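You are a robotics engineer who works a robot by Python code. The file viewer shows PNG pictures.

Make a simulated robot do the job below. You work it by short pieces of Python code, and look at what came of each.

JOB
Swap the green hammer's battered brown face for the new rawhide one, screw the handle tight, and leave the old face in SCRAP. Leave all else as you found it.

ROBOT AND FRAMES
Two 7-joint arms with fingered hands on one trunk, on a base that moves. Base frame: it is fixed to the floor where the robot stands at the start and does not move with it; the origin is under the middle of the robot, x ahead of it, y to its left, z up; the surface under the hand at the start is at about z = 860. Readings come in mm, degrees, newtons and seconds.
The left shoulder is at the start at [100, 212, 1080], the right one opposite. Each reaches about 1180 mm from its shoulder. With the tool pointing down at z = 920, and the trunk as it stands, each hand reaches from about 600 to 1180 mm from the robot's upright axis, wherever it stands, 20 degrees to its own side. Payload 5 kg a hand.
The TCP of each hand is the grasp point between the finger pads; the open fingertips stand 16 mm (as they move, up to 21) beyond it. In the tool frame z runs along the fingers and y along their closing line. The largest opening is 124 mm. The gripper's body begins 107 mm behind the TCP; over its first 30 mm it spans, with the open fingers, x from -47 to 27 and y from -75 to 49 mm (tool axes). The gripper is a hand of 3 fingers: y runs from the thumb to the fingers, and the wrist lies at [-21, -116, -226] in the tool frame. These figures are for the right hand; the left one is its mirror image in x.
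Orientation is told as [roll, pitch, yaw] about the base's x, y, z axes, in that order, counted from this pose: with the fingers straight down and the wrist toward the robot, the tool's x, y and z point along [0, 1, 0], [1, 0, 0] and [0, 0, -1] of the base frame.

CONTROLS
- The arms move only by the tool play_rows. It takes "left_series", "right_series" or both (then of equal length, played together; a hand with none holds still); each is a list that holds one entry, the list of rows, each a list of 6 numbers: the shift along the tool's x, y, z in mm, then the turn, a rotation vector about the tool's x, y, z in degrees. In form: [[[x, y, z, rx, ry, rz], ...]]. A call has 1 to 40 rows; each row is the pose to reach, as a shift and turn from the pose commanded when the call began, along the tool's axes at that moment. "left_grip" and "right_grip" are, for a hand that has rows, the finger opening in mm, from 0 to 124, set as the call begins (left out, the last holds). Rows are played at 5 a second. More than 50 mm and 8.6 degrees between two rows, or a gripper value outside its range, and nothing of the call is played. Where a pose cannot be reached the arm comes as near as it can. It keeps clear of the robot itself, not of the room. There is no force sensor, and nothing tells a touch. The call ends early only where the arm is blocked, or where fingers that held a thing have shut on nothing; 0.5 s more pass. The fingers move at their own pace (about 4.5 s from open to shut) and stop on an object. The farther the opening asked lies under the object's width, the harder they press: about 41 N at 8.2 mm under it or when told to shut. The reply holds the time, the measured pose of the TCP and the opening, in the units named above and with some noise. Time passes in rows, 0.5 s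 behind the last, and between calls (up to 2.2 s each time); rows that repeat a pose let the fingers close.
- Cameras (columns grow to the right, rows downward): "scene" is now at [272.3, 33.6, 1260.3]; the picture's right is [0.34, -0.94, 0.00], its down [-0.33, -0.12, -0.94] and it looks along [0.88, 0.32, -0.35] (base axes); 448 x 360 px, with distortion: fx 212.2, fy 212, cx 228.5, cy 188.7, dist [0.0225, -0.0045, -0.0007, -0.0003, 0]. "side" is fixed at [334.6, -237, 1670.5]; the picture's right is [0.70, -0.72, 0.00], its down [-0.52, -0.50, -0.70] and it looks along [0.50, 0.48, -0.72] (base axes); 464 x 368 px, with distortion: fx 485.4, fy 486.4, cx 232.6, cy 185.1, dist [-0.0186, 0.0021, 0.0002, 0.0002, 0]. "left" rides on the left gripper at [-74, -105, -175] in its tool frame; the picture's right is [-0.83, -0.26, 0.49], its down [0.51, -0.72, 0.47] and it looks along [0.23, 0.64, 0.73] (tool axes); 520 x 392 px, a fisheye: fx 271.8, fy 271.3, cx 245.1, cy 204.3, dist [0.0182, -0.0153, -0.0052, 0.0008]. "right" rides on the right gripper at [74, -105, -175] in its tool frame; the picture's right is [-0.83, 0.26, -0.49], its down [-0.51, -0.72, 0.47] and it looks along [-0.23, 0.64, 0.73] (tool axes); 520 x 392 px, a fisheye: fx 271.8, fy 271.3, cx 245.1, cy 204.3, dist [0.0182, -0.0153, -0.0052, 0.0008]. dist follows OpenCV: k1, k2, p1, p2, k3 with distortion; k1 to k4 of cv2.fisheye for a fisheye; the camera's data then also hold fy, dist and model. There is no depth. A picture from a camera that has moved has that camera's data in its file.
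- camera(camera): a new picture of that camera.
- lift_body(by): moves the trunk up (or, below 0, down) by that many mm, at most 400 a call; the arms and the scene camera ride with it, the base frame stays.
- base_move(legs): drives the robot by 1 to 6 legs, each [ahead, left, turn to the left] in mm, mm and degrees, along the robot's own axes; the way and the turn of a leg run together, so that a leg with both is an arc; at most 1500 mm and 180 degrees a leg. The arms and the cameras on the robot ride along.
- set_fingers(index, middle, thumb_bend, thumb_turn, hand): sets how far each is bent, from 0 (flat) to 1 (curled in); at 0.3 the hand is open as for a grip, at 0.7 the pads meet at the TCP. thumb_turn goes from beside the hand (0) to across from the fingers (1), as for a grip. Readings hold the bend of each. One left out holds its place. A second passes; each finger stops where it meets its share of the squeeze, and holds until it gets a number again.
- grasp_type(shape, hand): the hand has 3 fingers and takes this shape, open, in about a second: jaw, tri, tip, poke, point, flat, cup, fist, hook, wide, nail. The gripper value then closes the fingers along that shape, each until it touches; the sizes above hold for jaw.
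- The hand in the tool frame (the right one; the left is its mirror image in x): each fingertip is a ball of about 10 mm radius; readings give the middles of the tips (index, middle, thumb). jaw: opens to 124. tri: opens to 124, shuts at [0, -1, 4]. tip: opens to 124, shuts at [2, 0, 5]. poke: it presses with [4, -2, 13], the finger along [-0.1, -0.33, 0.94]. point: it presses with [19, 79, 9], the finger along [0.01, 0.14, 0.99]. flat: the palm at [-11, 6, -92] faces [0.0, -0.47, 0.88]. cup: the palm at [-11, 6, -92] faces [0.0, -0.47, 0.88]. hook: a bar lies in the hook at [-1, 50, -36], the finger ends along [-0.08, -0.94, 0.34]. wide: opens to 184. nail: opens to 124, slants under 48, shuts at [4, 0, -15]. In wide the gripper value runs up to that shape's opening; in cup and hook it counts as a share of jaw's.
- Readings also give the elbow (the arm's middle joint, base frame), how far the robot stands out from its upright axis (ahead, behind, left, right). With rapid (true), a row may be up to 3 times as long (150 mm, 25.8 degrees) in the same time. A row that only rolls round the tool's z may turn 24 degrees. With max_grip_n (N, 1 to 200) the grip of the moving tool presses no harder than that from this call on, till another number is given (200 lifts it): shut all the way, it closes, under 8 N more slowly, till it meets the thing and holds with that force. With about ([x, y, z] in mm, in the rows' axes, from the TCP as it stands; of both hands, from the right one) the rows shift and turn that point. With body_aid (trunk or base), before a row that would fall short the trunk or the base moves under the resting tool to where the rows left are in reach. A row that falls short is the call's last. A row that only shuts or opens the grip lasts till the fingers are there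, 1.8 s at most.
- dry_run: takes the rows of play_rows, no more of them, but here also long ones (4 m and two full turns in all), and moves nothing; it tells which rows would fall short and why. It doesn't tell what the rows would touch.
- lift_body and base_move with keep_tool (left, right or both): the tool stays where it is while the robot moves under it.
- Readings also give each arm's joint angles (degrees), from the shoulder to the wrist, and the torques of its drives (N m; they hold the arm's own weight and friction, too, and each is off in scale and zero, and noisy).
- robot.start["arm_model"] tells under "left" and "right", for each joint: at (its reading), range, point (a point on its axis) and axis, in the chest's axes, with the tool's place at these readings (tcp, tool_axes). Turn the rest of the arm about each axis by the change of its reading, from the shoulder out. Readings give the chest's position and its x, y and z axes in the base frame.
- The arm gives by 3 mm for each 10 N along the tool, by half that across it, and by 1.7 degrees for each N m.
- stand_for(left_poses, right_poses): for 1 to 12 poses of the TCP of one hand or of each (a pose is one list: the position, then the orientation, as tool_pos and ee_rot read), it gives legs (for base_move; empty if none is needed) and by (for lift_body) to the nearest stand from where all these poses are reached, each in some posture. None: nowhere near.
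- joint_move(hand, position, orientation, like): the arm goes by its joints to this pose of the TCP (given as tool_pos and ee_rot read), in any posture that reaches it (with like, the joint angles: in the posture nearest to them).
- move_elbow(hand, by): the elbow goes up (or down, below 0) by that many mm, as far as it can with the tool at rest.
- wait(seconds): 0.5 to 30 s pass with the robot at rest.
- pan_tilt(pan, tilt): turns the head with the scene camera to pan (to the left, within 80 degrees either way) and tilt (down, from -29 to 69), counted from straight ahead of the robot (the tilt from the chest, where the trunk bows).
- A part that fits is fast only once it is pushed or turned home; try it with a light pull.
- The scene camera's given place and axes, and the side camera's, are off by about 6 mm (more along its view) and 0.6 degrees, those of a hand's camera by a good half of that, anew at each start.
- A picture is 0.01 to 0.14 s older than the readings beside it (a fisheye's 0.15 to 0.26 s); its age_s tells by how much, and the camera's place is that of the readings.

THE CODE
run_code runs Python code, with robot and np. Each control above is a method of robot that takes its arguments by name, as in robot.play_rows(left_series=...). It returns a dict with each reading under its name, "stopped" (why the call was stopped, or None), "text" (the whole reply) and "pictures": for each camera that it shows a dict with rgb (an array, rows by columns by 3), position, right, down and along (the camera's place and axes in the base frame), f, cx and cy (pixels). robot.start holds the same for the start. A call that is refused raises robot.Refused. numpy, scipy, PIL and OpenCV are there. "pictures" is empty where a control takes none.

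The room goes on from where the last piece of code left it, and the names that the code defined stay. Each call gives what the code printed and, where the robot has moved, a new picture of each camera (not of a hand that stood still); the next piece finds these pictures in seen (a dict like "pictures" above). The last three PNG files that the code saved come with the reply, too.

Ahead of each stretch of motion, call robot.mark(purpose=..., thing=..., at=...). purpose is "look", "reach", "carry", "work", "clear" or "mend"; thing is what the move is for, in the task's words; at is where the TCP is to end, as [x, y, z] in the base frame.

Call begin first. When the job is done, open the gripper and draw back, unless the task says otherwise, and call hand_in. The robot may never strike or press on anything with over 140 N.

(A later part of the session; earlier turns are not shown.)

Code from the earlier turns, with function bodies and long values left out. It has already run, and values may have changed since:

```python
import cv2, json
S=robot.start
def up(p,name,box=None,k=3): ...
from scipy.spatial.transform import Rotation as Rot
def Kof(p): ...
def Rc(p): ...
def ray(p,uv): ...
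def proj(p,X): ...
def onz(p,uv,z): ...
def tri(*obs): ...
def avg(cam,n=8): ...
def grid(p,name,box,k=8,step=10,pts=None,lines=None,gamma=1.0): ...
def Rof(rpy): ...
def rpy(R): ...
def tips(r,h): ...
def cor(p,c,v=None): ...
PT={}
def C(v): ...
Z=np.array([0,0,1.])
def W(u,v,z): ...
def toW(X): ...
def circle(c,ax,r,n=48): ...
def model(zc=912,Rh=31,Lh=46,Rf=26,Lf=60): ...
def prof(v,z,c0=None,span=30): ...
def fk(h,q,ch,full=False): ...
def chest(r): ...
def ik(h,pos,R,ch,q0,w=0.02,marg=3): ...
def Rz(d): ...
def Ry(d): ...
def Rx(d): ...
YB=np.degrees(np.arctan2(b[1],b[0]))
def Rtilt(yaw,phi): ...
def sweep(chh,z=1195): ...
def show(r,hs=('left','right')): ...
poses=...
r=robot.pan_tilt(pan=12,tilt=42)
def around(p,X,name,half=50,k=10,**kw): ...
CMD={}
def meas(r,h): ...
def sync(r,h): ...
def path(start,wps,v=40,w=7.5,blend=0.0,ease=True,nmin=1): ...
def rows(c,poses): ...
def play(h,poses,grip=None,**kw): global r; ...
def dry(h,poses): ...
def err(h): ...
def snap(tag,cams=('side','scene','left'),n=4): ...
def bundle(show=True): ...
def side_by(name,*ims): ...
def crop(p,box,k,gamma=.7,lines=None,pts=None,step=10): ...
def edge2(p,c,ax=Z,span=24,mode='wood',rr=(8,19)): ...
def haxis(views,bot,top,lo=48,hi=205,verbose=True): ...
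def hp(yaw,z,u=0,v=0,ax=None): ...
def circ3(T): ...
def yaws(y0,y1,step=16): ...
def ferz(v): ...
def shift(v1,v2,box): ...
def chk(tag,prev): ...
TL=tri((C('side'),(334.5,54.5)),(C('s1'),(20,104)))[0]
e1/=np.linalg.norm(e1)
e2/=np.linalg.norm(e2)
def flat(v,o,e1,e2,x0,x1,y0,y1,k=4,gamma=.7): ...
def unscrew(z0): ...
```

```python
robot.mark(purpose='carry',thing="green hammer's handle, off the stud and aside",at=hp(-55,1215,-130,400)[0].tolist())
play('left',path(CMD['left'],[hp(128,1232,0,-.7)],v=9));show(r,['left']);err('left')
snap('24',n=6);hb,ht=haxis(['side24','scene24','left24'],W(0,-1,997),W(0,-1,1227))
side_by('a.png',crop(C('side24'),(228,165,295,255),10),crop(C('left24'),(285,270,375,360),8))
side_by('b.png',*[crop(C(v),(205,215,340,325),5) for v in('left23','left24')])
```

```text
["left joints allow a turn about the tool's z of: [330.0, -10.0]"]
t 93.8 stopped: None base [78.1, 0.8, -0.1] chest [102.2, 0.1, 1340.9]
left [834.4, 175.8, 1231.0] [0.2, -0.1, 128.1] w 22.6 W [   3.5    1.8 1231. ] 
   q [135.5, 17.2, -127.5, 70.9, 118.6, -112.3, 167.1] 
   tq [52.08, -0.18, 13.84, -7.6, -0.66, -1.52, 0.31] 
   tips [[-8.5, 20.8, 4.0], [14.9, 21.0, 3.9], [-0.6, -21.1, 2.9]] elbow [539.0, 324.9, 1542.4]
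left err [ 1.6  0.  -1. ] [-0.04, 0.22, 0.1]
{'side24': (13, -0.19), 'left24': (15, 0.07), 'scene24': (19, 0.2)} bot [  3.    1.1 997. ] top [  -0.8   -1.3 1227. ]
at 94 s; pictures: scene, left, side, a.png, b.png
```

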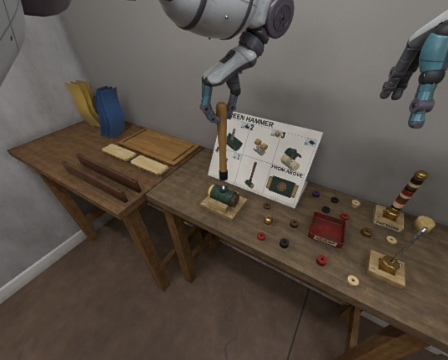

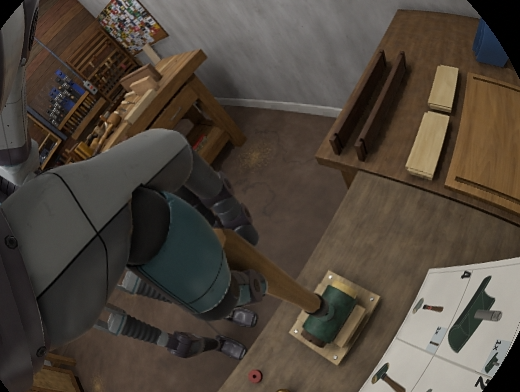

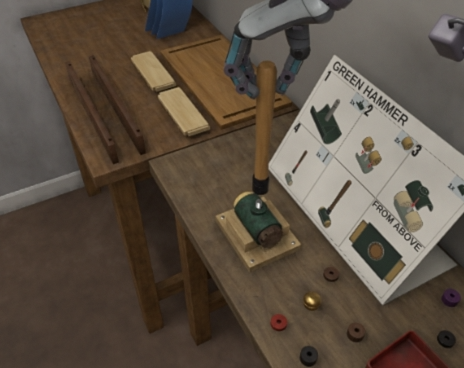

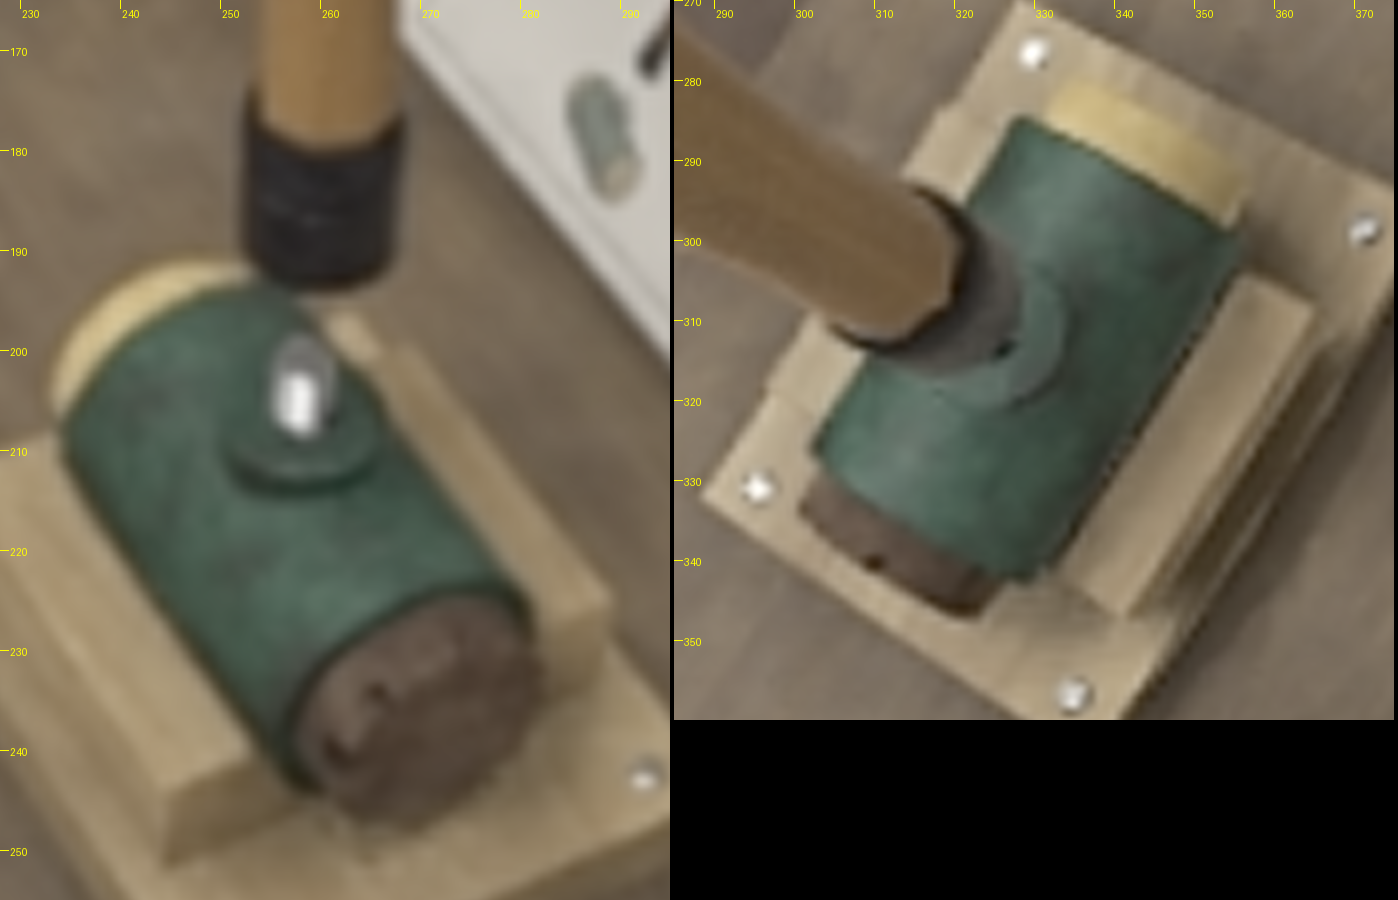

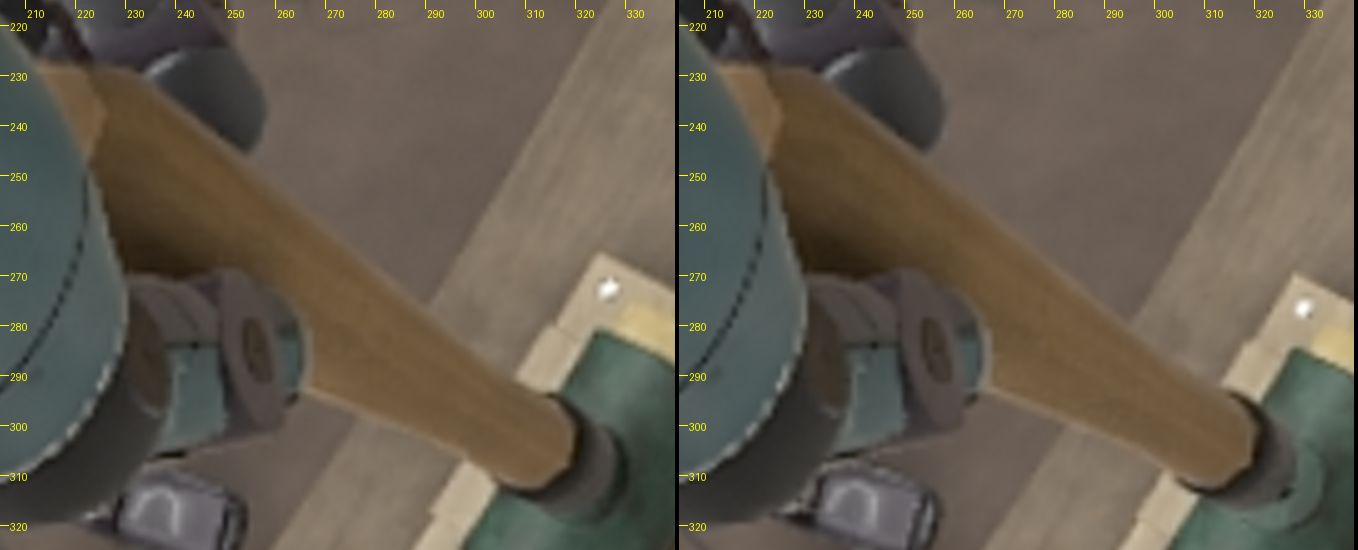

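```python
PK=hp(-55,1215,-130,400)
Pp=path(CMD['left'],[hp(40,1245,-70,200),PK],w=8,blend=1)
dry('left',Pp)
ok=play('left',Pp);show(r,['left']);err('left')
ch=chest(r)
poses['capdown']=(W(-15,145,876),Rtilt(YB,0));poses['capup']=(W(0,0,1010),Rtilt(YB,0));poses['placeup']=(W(0,-60,1000),Rtilt(YB,45))
for nm,q0 in(('now',np.array(r['right_joint angles'])),('flip',np.array([90,20,-80,90,30,-80,85.]))):
    for n,(p,R) in poses.items():
        q,e=ik('right',p,R,ch,q0);pts=fk('right',q,ch,True)[2]
        print(nm,n,round(e,1),q.round(),'elb',toW(pts[3]).round(),'wr',toW(pts[5]).round())
snap('25',n=6)
KP=[PT[n] for n in ['sNL','sNR','sFR','sFL','w1','red1','circ','shL','blk1','w2','shR']]
around(C('left25'),W(0,0,920),'a.png',45,11,pts=KP,lines=[circle(W(0,-.7,964),Z,6)]+model(909.5,30,45,25,58)[:4],gamma=.7)
side_by('b.png',*[crop(C(v),(205,215,340,325),5) for v in('left24','left25')])
```

```text
left hand would fall short: row 25, 26, 27 (row 25: joint 3, 6 at its end (1 is at the shoulder); short by 5.0 mm and 141.0 degrees; another posture of the arm reaches the last pose; with body_aid the robot looks for a place from which the rows are in reach)
left fingertips at the last pose, as now bent (base frame): [[832.0, 573.0, 1210.0], [852.0, 586.0, 1210.0], [814.0, 611.0, 1211.0]]
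["left joints allow a turn about the tool's z of: [50.0, -220.0]"]
t 99.6 stopped: None base [78.1, 0.8, -0.1] chest [103.0, -0.6, 1340.5]
left [826.5, 594.3, 1213.6] [-0.3, 0.0, -55.2] w 22.4 W [-131.6  398.  1213.6] 
   q [125.0, 65.4, -105.6, 61.7, 128.5, -76.4, -62.0] 
   tq [39.15, -13.2, 18.83, -0.59, 1.63, 0.63, 0.26] 
   tips [[-9.9, 20.3, 3.4], [14.9, 21.0, 3.9], [-0.5, -21.2, 2.7]] elbow [345.7, 630.7, 1399.4]
left err [ 0.5 -0.2 -1.4] [-0.17, 0.25, -0.2]
now cap 0.0 [  82.    6.  -81.   83. -152.   94.  -90.] elb [-134. -465. 1143.] wr [-116.  -22. 1150.]
now capdown 0.0 [  83.  -15.  -85.   52. -152.   82.  -91.] elb [-206. -309. 1158.] wr [-131.  124. 1101.]
now old 0.0 [  81.   10.  -80.   88. -152.   95.  -90.] elb [-128. -501. 1136.] wr [-116.  -58. 1150.]
now tray 0.0 [  70.   50.  -70.  112. -151.   81. -101.] elb [-188. -827. 1146.] wr [ -48. -407. 1130.]
now new90 0.0 [ 110.   65. -133.   79. -161.  -16. -169.] elb [-212. -918. 1325.] wr [ 115. -787. 1056.]
now new70 0.0 [  94.   69. -109.   88. -157.   11. -169.] elb [-237. -938. 1281.] wr [  84. -730. 1056.]
now newup 29.7 [ 133.   70. -144.   94. -153.    2. -169.] elb [-252. -951. 1391.] wr [  83. -752. 1179.]
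now place 19.8 [  85.   28.  -94.  101. -161.   52.  -50.] elb [-110. -647. 1170.] wr [-102. -213. 1081.]
now capup 0.0 [  88.    6.  -78.   86. -147.   99.  -91.] elb [-117. -462. 1188.] wr [-116.  -21. 1235.]
now placeup 0.2 [  78.   31.  -80.  109. -161.   59.  -60.] elb [-130. -677. 1136.] wr [-116. -234. 1144.]
flip cap 0.0 [ 86.   6. -86.  83.  33. -91.  94.] elb [-122. -465. 1171.] wr [-116.  -22. 1150.]
flip capdown 0.0 [ 83. -15. -85.  52.  29. -82.  89.] elb [-206. -309. 1159.] wr [-131.  124. 1101.]
flip old 0.0 [ 84.  11. -84.  88.  31. -93.  93.] elb [-118. -501. 1160.] wr [-116.  -58. 1150.]
flip tray 0.0 [ 79.  51. -81. 112.  32. -78.  84.] elb [-171. -829. 1188.] wr [ -48. -407. 1130.]
flip new90 0.0 [  94.   69. -108.   79.  -18.   16.   41.] elb [-237. -938. 1279.] wr [ 115. -787. 1056.]
flip new70 0.0 [ 105.   67. -123.   88.    1.  -10.   38.] elb [-222. -928. 1309.] wr [  84. -730. 1056.]
flip newup 0.1 [ 76.  75. -68.  92.  87. -27. -65.] elb [-286. -975. 1267.] wr [  97. -760. 1207.]
flip place 0.0 [ 64.  26. -70. 102.  11. -56. 112.] elb [-182. -655. 1044.] wr [-116. -217. 1064.]
flip capup 0.0 [ 90.   7. -81.  86.  36. -97.  91.] elb [-111. -463. 1204.] wr [-116.  -21. 1235.]
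flip placeup 0.0 [ 69.  29. -69. 109.  18. -62. 111.] elb [-159. -671. 1080.] wr [-116. -234. 1144.]
at 100 s; pictures: scene, left, side, a.png, b.png
```

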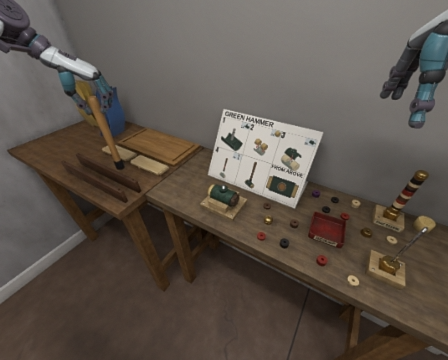

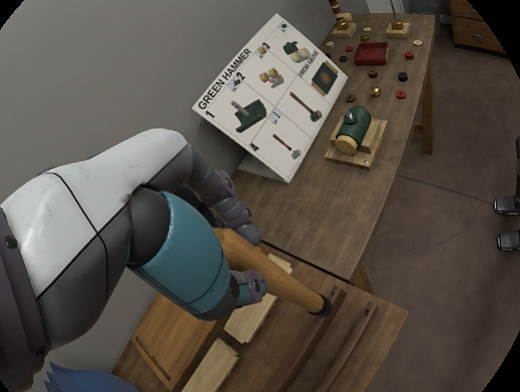

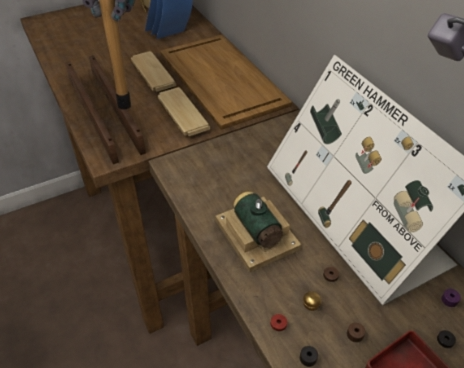

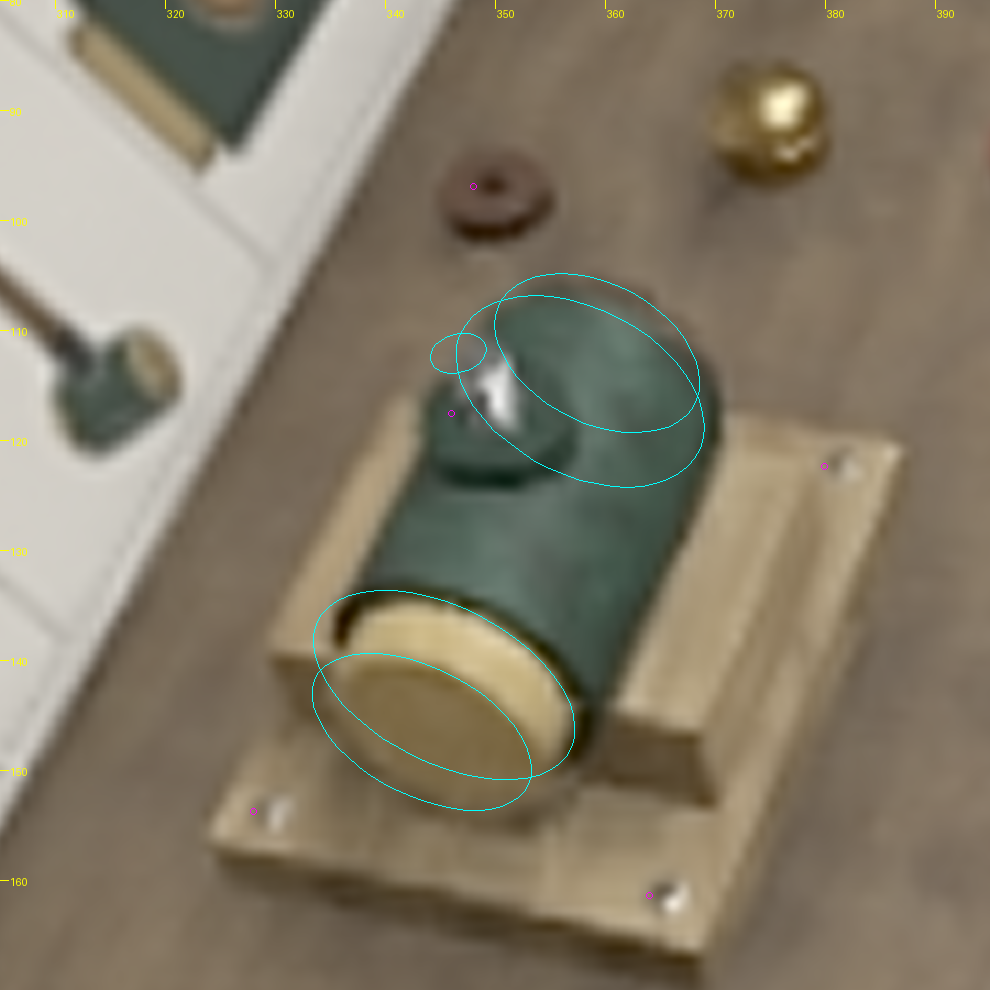

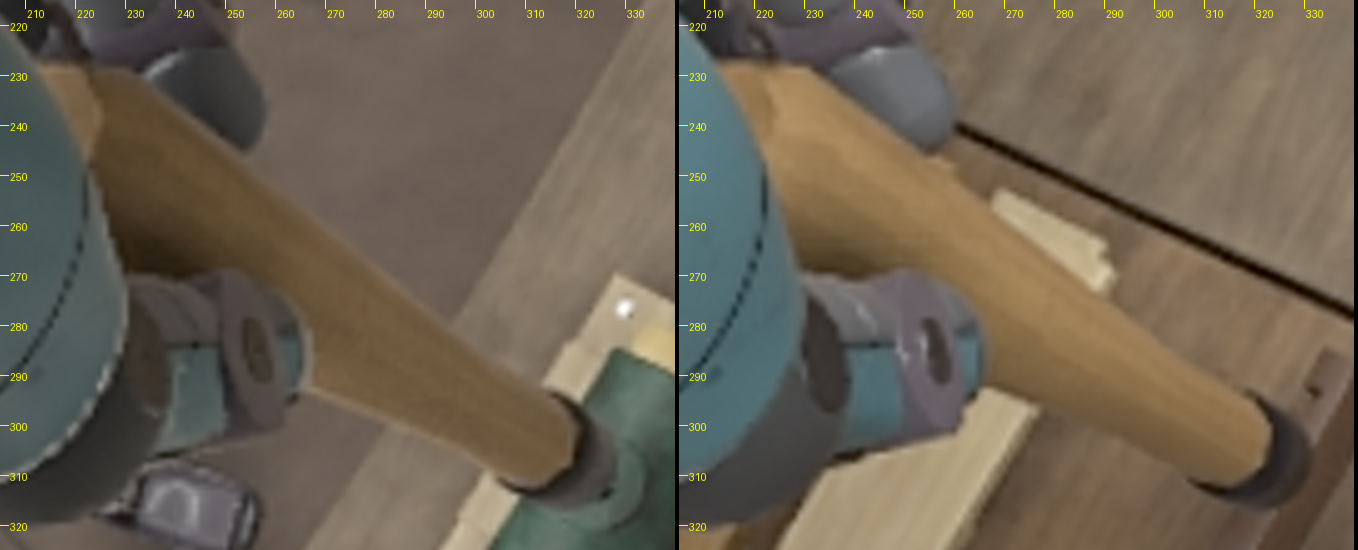

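```python
def dry(h,poses): 
    st=int(np.ceil(len(poses)/39));pp=poses[st-1::st]
    if len(poses)%st: pp=pp+[poses[-1]]
    rw=np.array(rows(CMD[h],pp));prev=np.zeros(3)
    for x in rw:
        n=np.linalg.norm(x[3:])
        if n>1:
            alt=x[3:]*(n-360)/n
            if np.linalg.norm(alt-prev)<np.linalg.norm(x[3:]-prev): x[3:]=alt
        prev=x[3:].copy()
    t=robot.dry_run(**{h+'_series':[rw.tolist()]})['text'];print(t);return 'every row is in reach' in t
S["left joints allow a turn about the tool's z of"]=S["right joints allow a turn about the tool's z of"]=None
sync(r,'right');print(r['right_tool_pos'],r['right_ee_rot'])
RB=Rtilt(YB,0)
P2=path(CMD['right'],[(W(0,-40,1075),RB),(W(0,0.5,1000),RB,25)],v=42,blend=1)
if dry('right',P2):
    robot.mark(purpose='reach',thing="upper half of the hammer's head",at=W(0,.5,922).tolist())
    play('right',P2,grip=82);show(r,['right']);err('right')
snap('26',('side','scene','left','right'),6)
ML=[circle(W(0,-.7,964),Z,6),circle(W(0,-.7,947.5),Z,15.5)]+model(909.5,30,45,25,58)[:4]
around(C('right26'),W(0,0,930),'a.png',95,6,pts=KP+list(tips(r,'right')),lines=ML,gamma=.7)
```

```text
[740.5, -215.2, 1326.2] [0.0, 0.1, 0.0]
every row is in reach
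right fingertips at the last pose, as now bent (base frame): [[902.0, 161.0, 996.0], [896.0, 137.0, 995.0], [763.0, 196.0, 998.0]]
t 103.6 stopped: None base [78.1, 0.8, -0.1] chest [104.1, 0.1, 1339.3]
right [832.4, 174.2, 1000.2] [0.2, -0.3, -17.9] w 79.6 W [   2.1   -0.3 1000.2] 
   q [95.3, 7.1, -88.7, 85.6, -138.1, 92.9, -84.3] 
   tq [47.0, -1.81, 15.99, 2.04, -1.41, -0.25, 0.02] 
   tips [[7.5, 51.3, 4.8], [-16.7, 51.1, 4.3], [0.6, -52.0, 2.6]] elbow [592.1, -235.3, 1238.0]
right err [ 1.7 -1.4  0.2] [0.1, -0.35, -0.16]
at 104 s; pictures: scene, right, side, a.png
```

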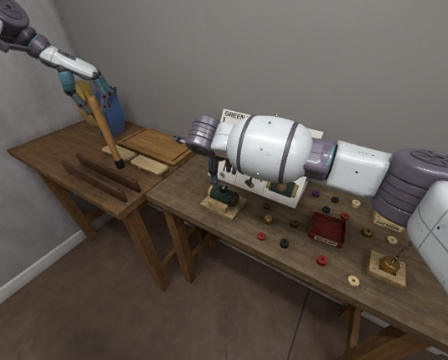

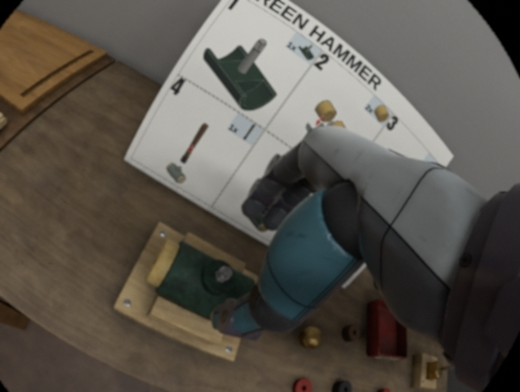

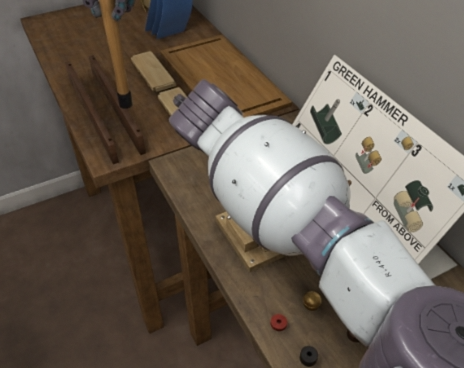

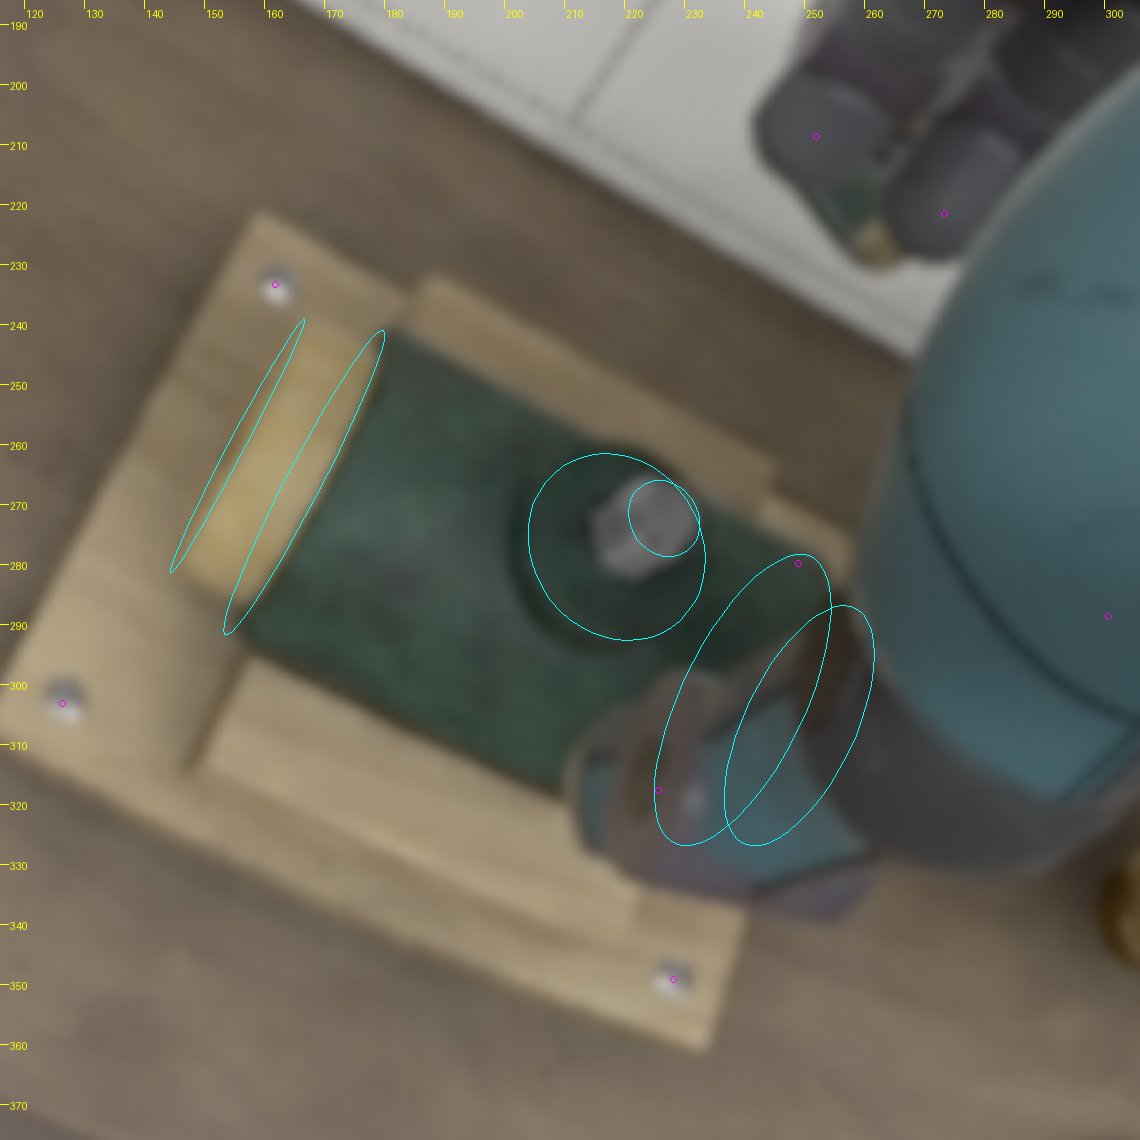

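```python
print(proj(C('right26'),[W(51,40,902),W(51,-40,902),W(-51,40,902),W(-51,-40,902)]))
CMD['right']=(CMD['right'][0]+[1.3,-1.1,0],Rot.from_rotvec(np.radians([.05,-.25,-.1])).as_matrix()@CMD['right'][1])
CAPG=W(0,0.5,922)
play('right',path(CMD['right'],[(W(0,.5,940),RB,25),(CAPG,RB,10)]));show(r,['right']);err('right');print(toW(tips(r,'right')))
snap('27',('scene','left','right'),4)
around(C('right27'),W(0,0,930),'a.png',95,6,pts=KP+list(tips(r,'right')),lines=ML,gamma=.7)
grid(C('left27'),'b.png',(310,85,400,175),10,gamma=.7)
```

```text
[[186.3 233. ]
 [243.9 264.3]
 [149.6 312.9]
 [218.9 343.5]]
t 105.2 stopped: None base [78.1, 0.8, -0.1] chest [104.0, 0.2, 1339.6]
right [830.1, 175.9, 923.1] [-0.1, 0.2, -17.9] w 79.9 W [ -0.7   0.6 923.1] 
   q [90.6, 6.3, -91.8, 82.3, -142.0, 88.5, -82.8] 
   tq [45.96, -4.1, 14.69, 3.0, -1.29, -0.1, 0.01] 
   tips [[7.5, 51.3, 4.8], [-16.0, 51.0, 4.5], [0.6, -52.0, 2.6]] elbow [582.1, -228.4, 1200.8]
right err [-0.6  0.3  1.1] [-0.03, 0.22, -0.16]
[[ 50.7   8.  918.1]
 [ 50.3 -15.5 918.4]
 [-52.7   1.4 920.7]]
at 105 s; pictures: scene, right, side, a.png, b.png
```

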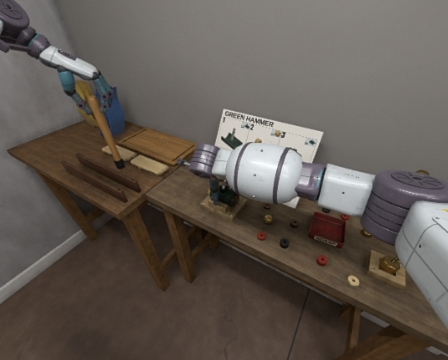

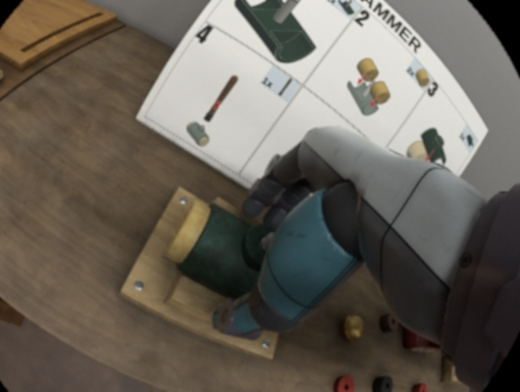

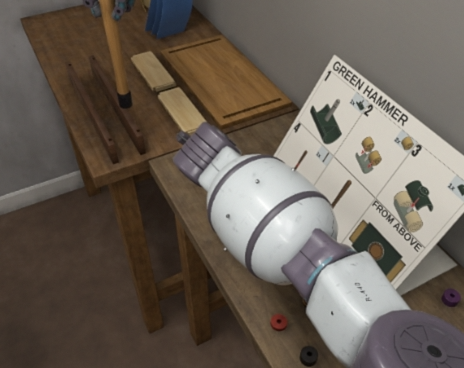

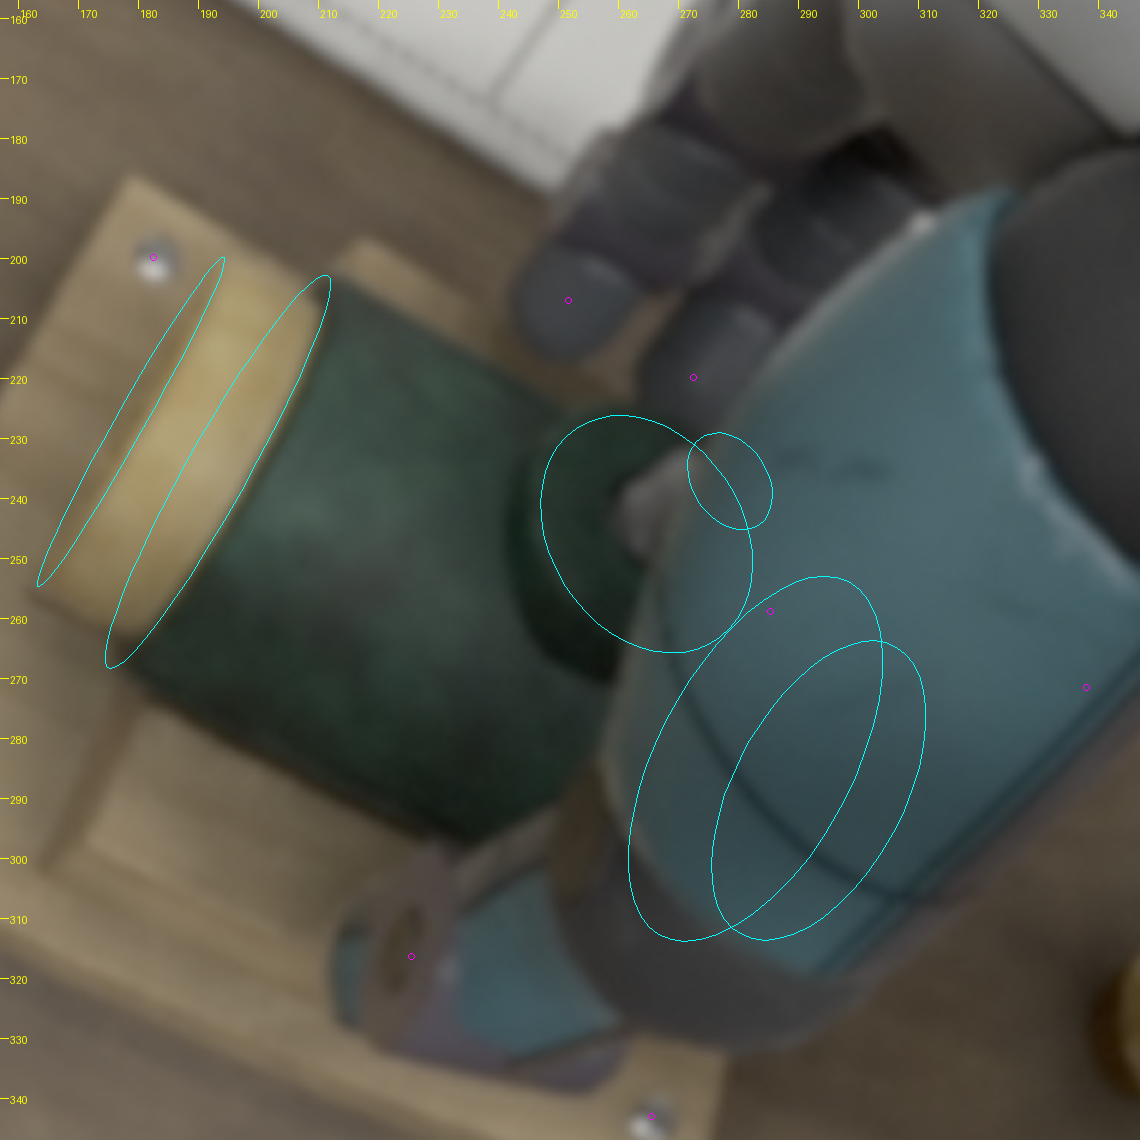

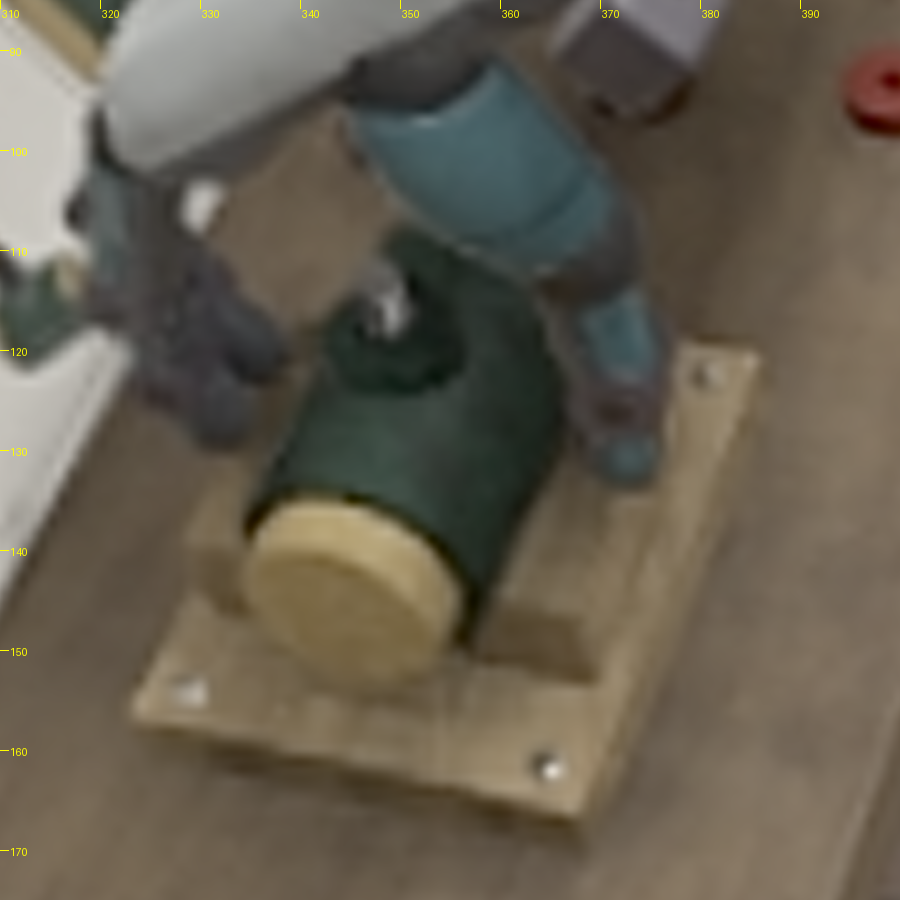

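```python
CAPG=W(0.7,0.5,920.3)
play('right',[(CAPG,RB)]*6,grip=52);show(r,['right']);err('right');print(toW(tips(r,'right')))
rCG=r;snap('28',('left','right'),5)
robot.mark(purpose='carry',thing="upper half of the hammer's head",at=W(-15,145,875).tolist())
play('right',[(CAPG+Z*d,RB) for d in(2,6,11,14)]);show(r,['right']);err('right')
snap('29',('left','right','scene'),4)
side_by('a.png',*[crop(C(v),(150,180,290,340),5) for v in('right28','right29')])
side_by('b.png',*[crop(C(v),(315,90,390,170),9) for v in('left28','left29')])
```

```text
t 106.9 stopped: None base [78.1, 0.8, -0.1] chest [102.4, -0.2, 1339.1]
right [829.5, 176.1, 922.1] [0.0, 0.2, -17.8] w 53.8 W [ -1.3   0.6 922.1] 
   q [90.6, 6.2, -91.8, 82.3, -142.0, 88.4, -82.8] 
   tq [43.79, -1.95, 13.07, 1.12, -1.21, 0.15, -0.05] 
   tips [[8.4, 38.3, 5.6], [-16.4, 38.4, 3.7], [-0.4, -37.9, 4.5]] elbow [581.8, -228.1, 1199.1]
right err [-1.8  0.7  1.8] [0.06, 0.19, -0.06]
[[ 37.    9.  916.4]
 [ 37.1 -15.8 918.3]
 [-39.2   0.3 917.7]]
t 108.3 stopped: None base [78.1, 0.8, -0.1] chest [102.9, 0.0, 1339.1]
right [828.6, 176.3, 934.1] [-0.1, 0.3, -17.9] w 51.1 W [ -2.2   0.6 934.1] 
   q [91.4, 6.3, -91.4, 82.8, -141.2, 89.2, -83.0] 
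   tq [47.47, -1.51, 15.51, 1.38, -1.67, -0.12, -0.05] 
   tips [[9.3, 34.3, 5.1], [-15.9, 36.0, 4.0], [-0.3, -35.9, 4.4]] elbow [580.6, -229.4, 1208.8]
right err [-2.7  0.9 -0.2] [-0.0, 0.32, -0.16]
at 108 s; pictures: scene, right, side, a.png, b.png
```

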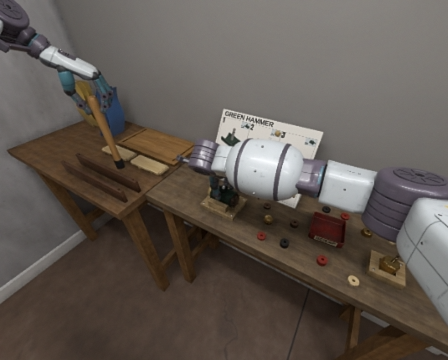

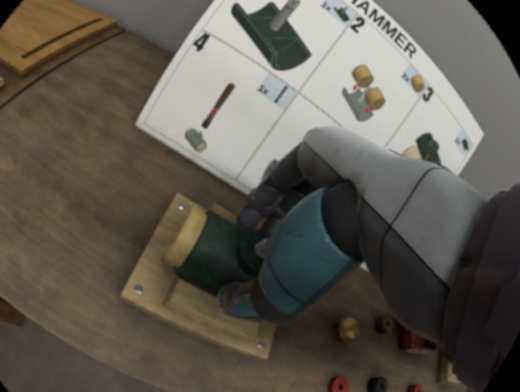

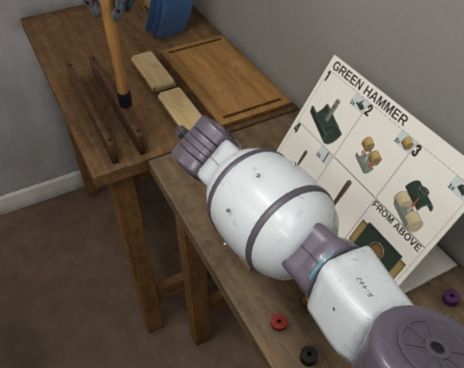

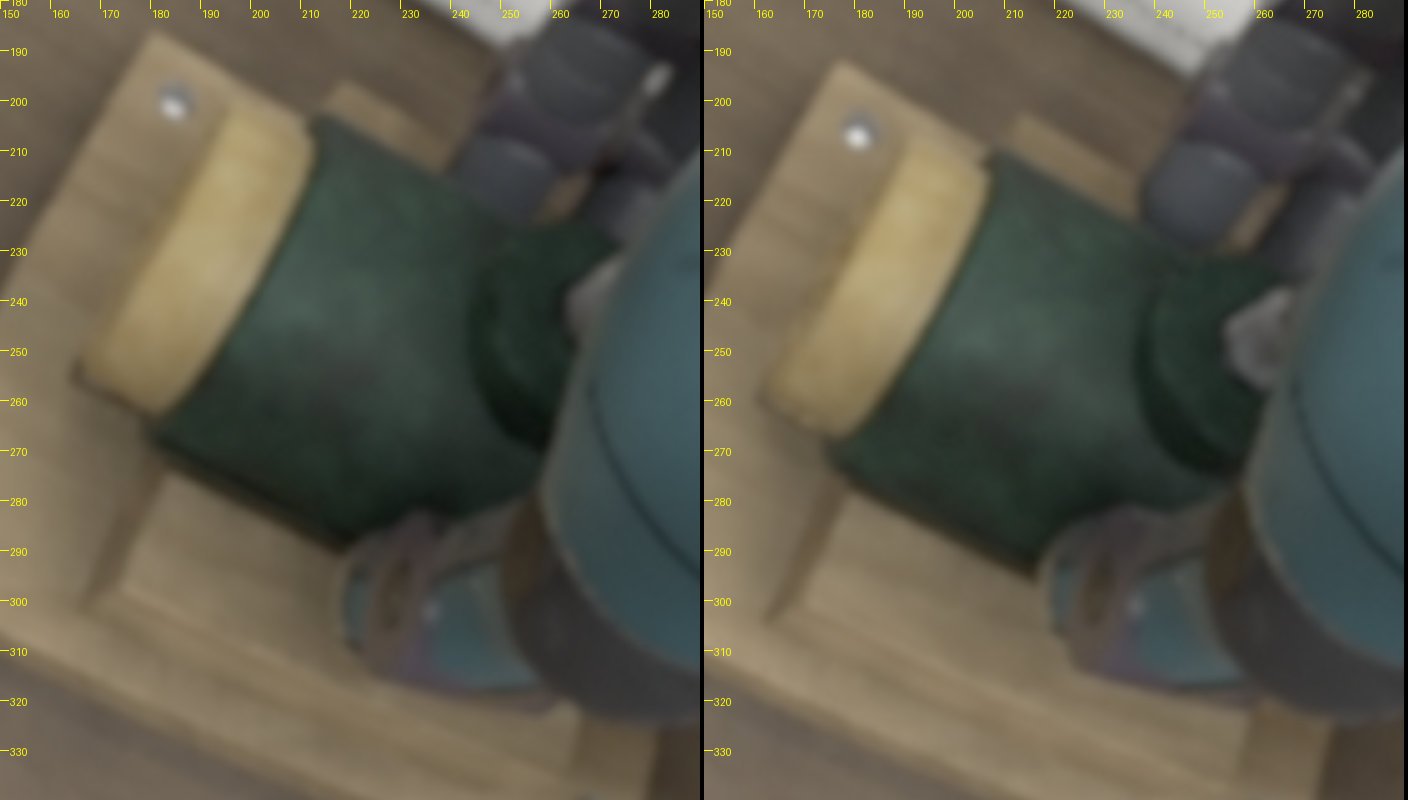

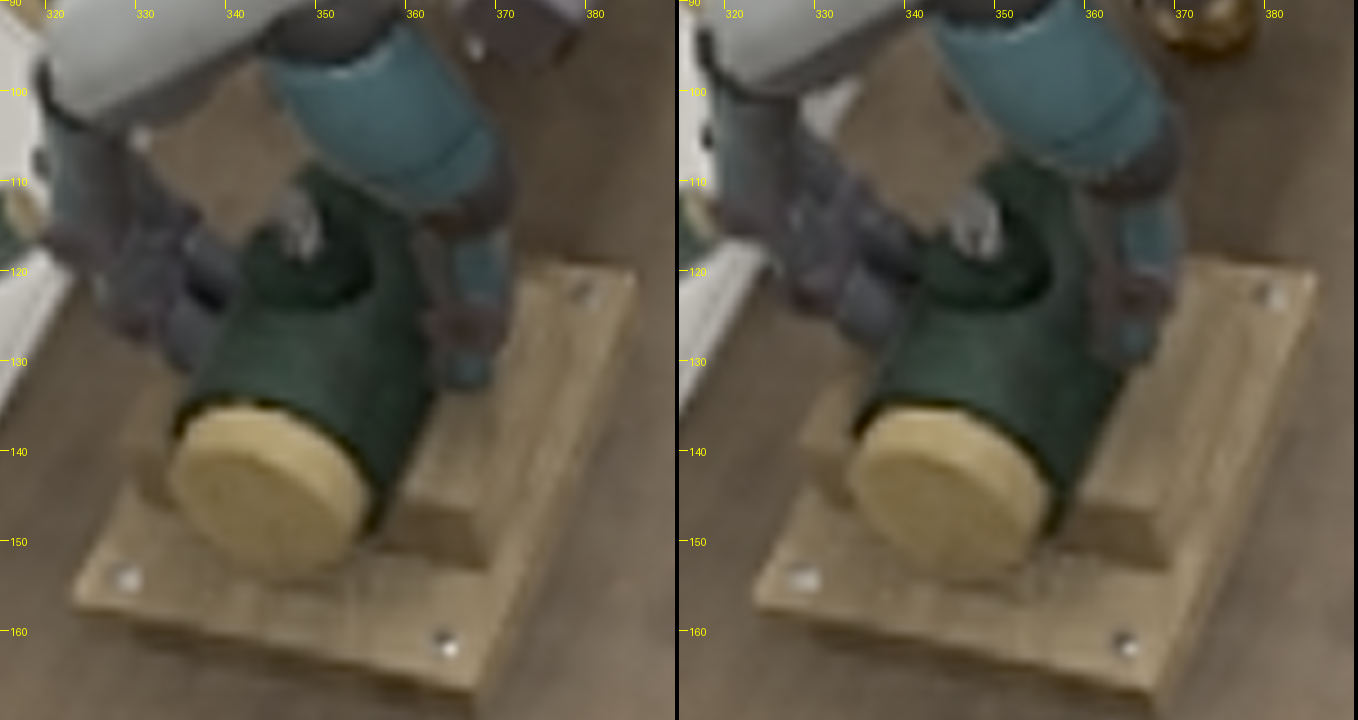

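```python
CMD['right']=(CMD['right'][0]+[-1.8,0.7,0.5],Rot.from_rotvec(np.radians([0,.22,-.1])).as_matrix()@CMD['right'][1])
CAPG=W(0,0.5,918.5)
robot.mark(purpose='mend',thing="grip on the upper half of the hammer's head",at=CAPG.tolist())
play('right',[(CAPG+Z*d,RB) for d in(16,14,10,5,1.5,0)],grip=68);show(r,['right']);err('right');print(toW(tips(r,'right')))
play('right',[CMD['right']],grip=44);show(r,['right']);err('right');print(toW(tips(r,'right')))
rCG=r;snap('28',('left','right'),5)
robot.mark(purpose='carry',thing="upper half of the hammer's head",at=W(-15,145,875).tolist())
play('right',[(CAPG+Z*d,RB) for d in(2,5,9,12)]);show(r,['right']);err('right')
snap('29',('left','right','scene'),4)
side_by('a.png',*[crop(C(v),(150,180,290,340),5) for v in('right28','right29')])
side_by('b.png',*[crop(C(v),(315,90,390,170),9) for v in('left28','left29')])
```

```text
t 110.0 stopped: None base [78.1, 0.8, -0.1] chest [102.3, -0.4, 1339.1]
right [832.9, 176.2, 921.4] [0.2, -0.2, -17.5] w 68.3 W [  1.9   1.8 921.4] 
   q [90.7, 6.5, -92.2, 82.4, -142.3, 87.7, -82.8] 
   tq [43.24, -2.34, 12.71, 1.78, -0.92, -0.27, -0.01] 
   tips [[8.6, 43.4, 4.8], [-16.0, 43.7, 4.0], [-1.2, -46.0, 3.4]] elbow [578.8, -229.3, 1203.4]
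right err [2.2 0.6 2.9] [0.13, -0.25, 0.24]
[[ 45.3  10.6 916.8]
 [ 45.7 -14.  917.5]
 [-44.1   0.4 917.8]]
t 111.4 stopped: None base [78.1, 0.8, -0.1] chest [102.0, -0.3, 1339.1]
right [831.5, 176.0, 923.1] [0.2, -0.1, -17.4] w 48.3 W [  0.7   1.2 923.1] 
   q [90.7, 6.4, -92.2, 82.4, -142.2, 87.7, -82.8] 
   tq [42.5, -1.27, 11.94, -0.41, -1.16, 0.16, -0.1] 
   tips [[8.7, 35.0, 5.2], [-14.6, 34.6, 3.7], [0.1, -38.3, 2.4]] elbow [578.8, -229.3, 1203.4]
right err [0.8 0.4 4.6] [0.16, -0.16, 0.34]
[[ 35.6  10.1 918. ]
 [ 35.3 -13.2 919.4]
 [-37.6   1.  920.6]]
t 112.7 stopped: None base [78.1, 0.8, -0.1] chest [101.3, -0.0, 1338.7]
right [830.9, 177.6, 929.4] [0.1, -0.2, -17.4] w 47.0 W [ -0.4   2.5 929.4] 
   q [91.2, 6.5, -92.0, 82.9, -141.8, 88.3, -82.8] 
   tq [51.16, -1.54, 17.81, 1.83, -2.55, 0.12, 0.08] 
   tips [[9.5, 34.1, 5.7], [-14.6, 34.0, 5.0], [0.4, -36.1, 3.8]] elbow [580.3, -230.6, 1203.3]
right err [ 0.2  2.  -1.1] [0.03, -0.22, 0.34]
at 113 s; pictures: scene, right, side, a.png, b.png
```

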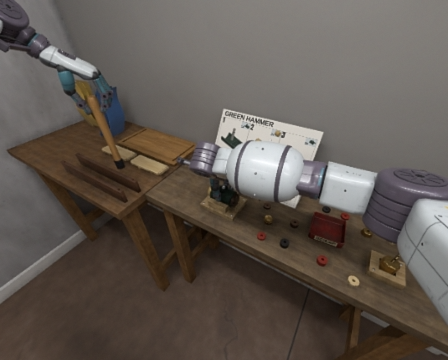

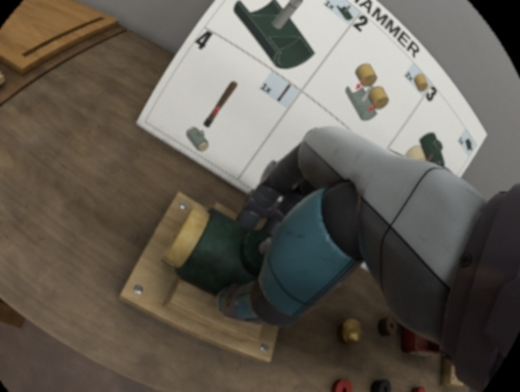

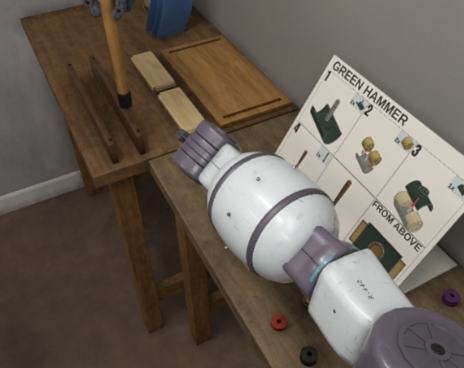

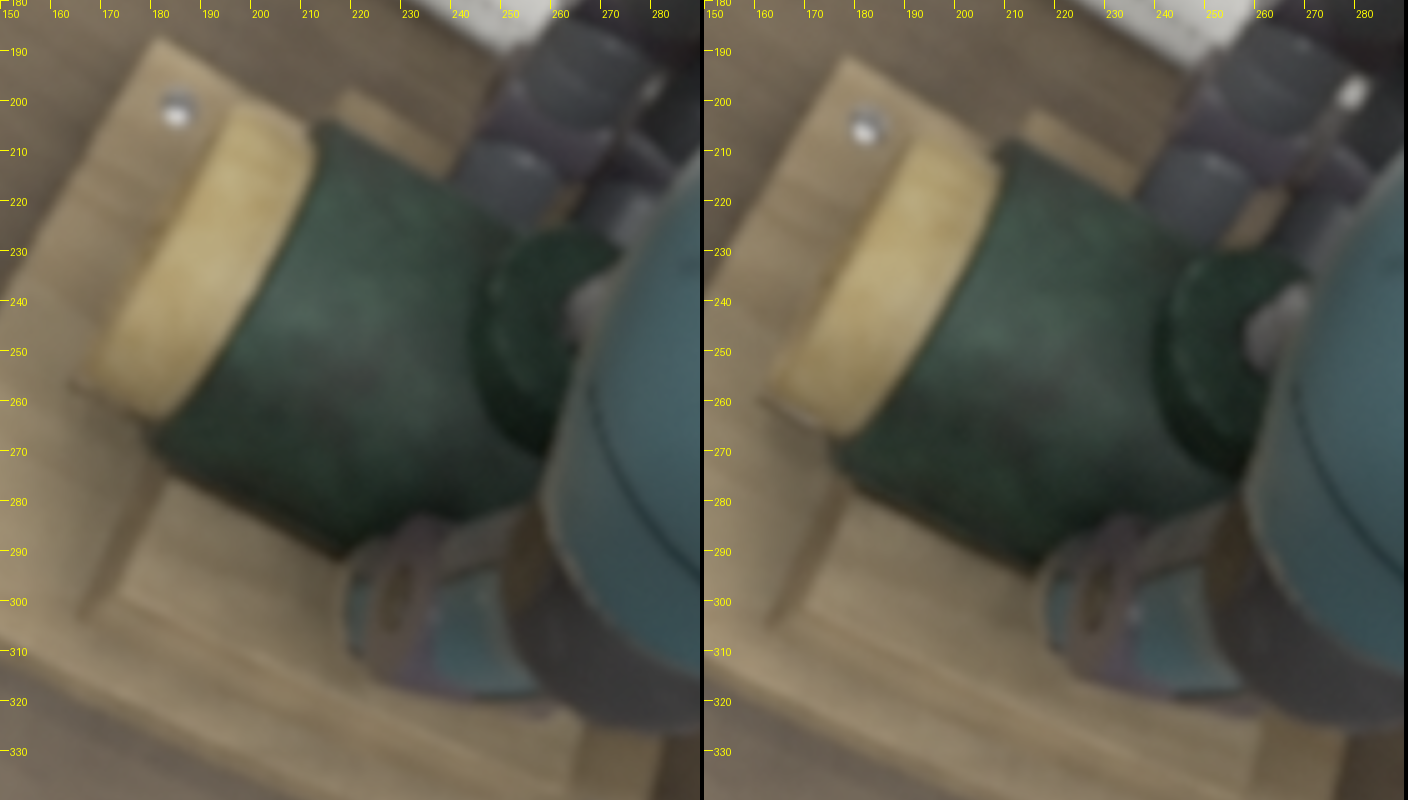

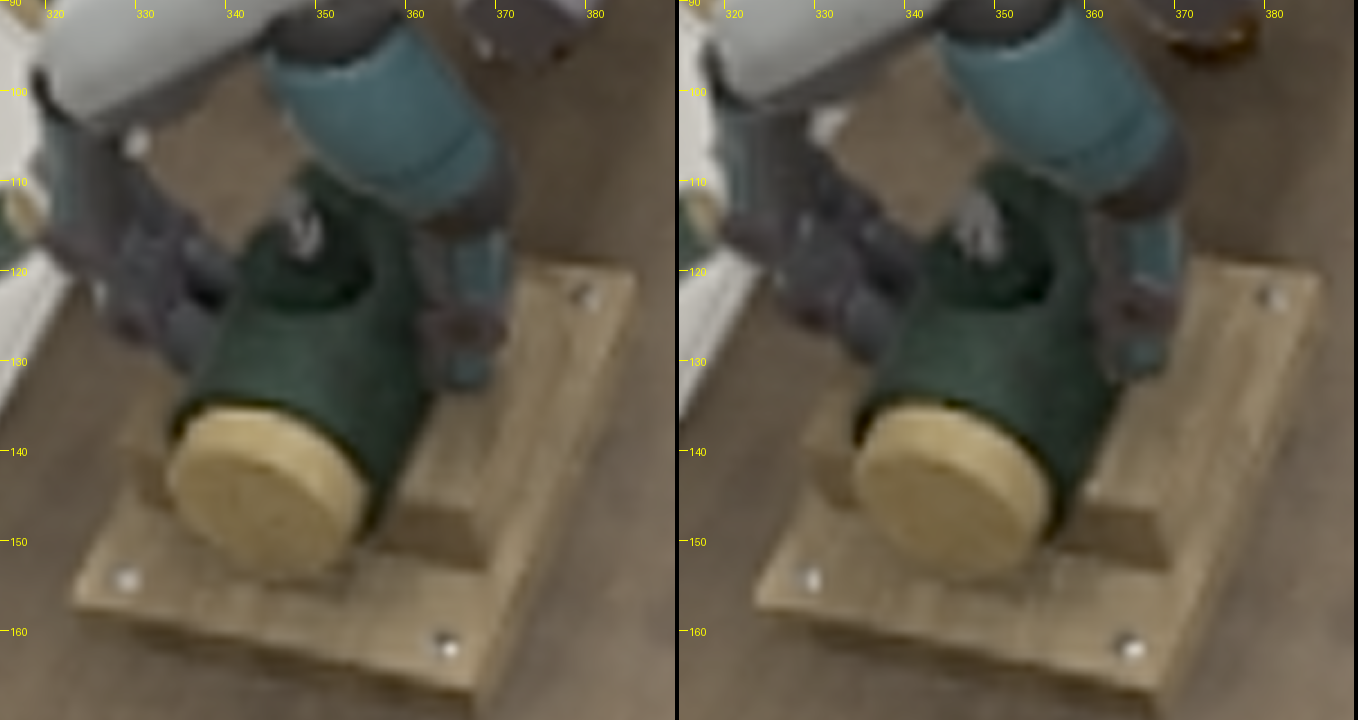

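```python
side_by('a.png',*[crop(C(v),(205,215,340,325),5) for v in('left25','left29')])
def stat(n=8,h='right'):
    rs=[robot.camera(camera='side') for i in range(n)]
    if h+'_joint torques' not in rs[0]: print(rs[0].keys());return
    print(rs[-1]['time_s'],np.round(np.mean([x[h+'_joint torques'] for x in rs],0),2).tolist(),np.mean([x[h+'_tool_pos'] for x in rs],0),np.mean([x[h+'_fingertips'] for x in rs],0).tolist())
stat()
print('cap shift in left cam',shift('left28','left29',(338,116,358,138)),'plate',shift('left28','left29',(320,148,372,170)))
print('cap shift in right cam',shift('right28','right29',(190,205,245,280)),'plate',shift('right28','right29',(170,182,200,212)))
grid(C('scene29'),'b.png',(185,150,265,225),12,gamma=.6)
grid(C('s0'),'c.png',(222,200,282,260),16,gamma=.5)
```

```text
dict_keys(['stopped', 'text', 'taken', 'pictures'])
cap shift in left cam (0.4, -0.25, 0.952) plate (0.5, 0.04, 0.984)
cap shift in right cam (-3.71, 3.79, 0.997) plate (-3.25, 3.52, 0.983)
at 113 s; pictures: a.png, b.png, c.png
```

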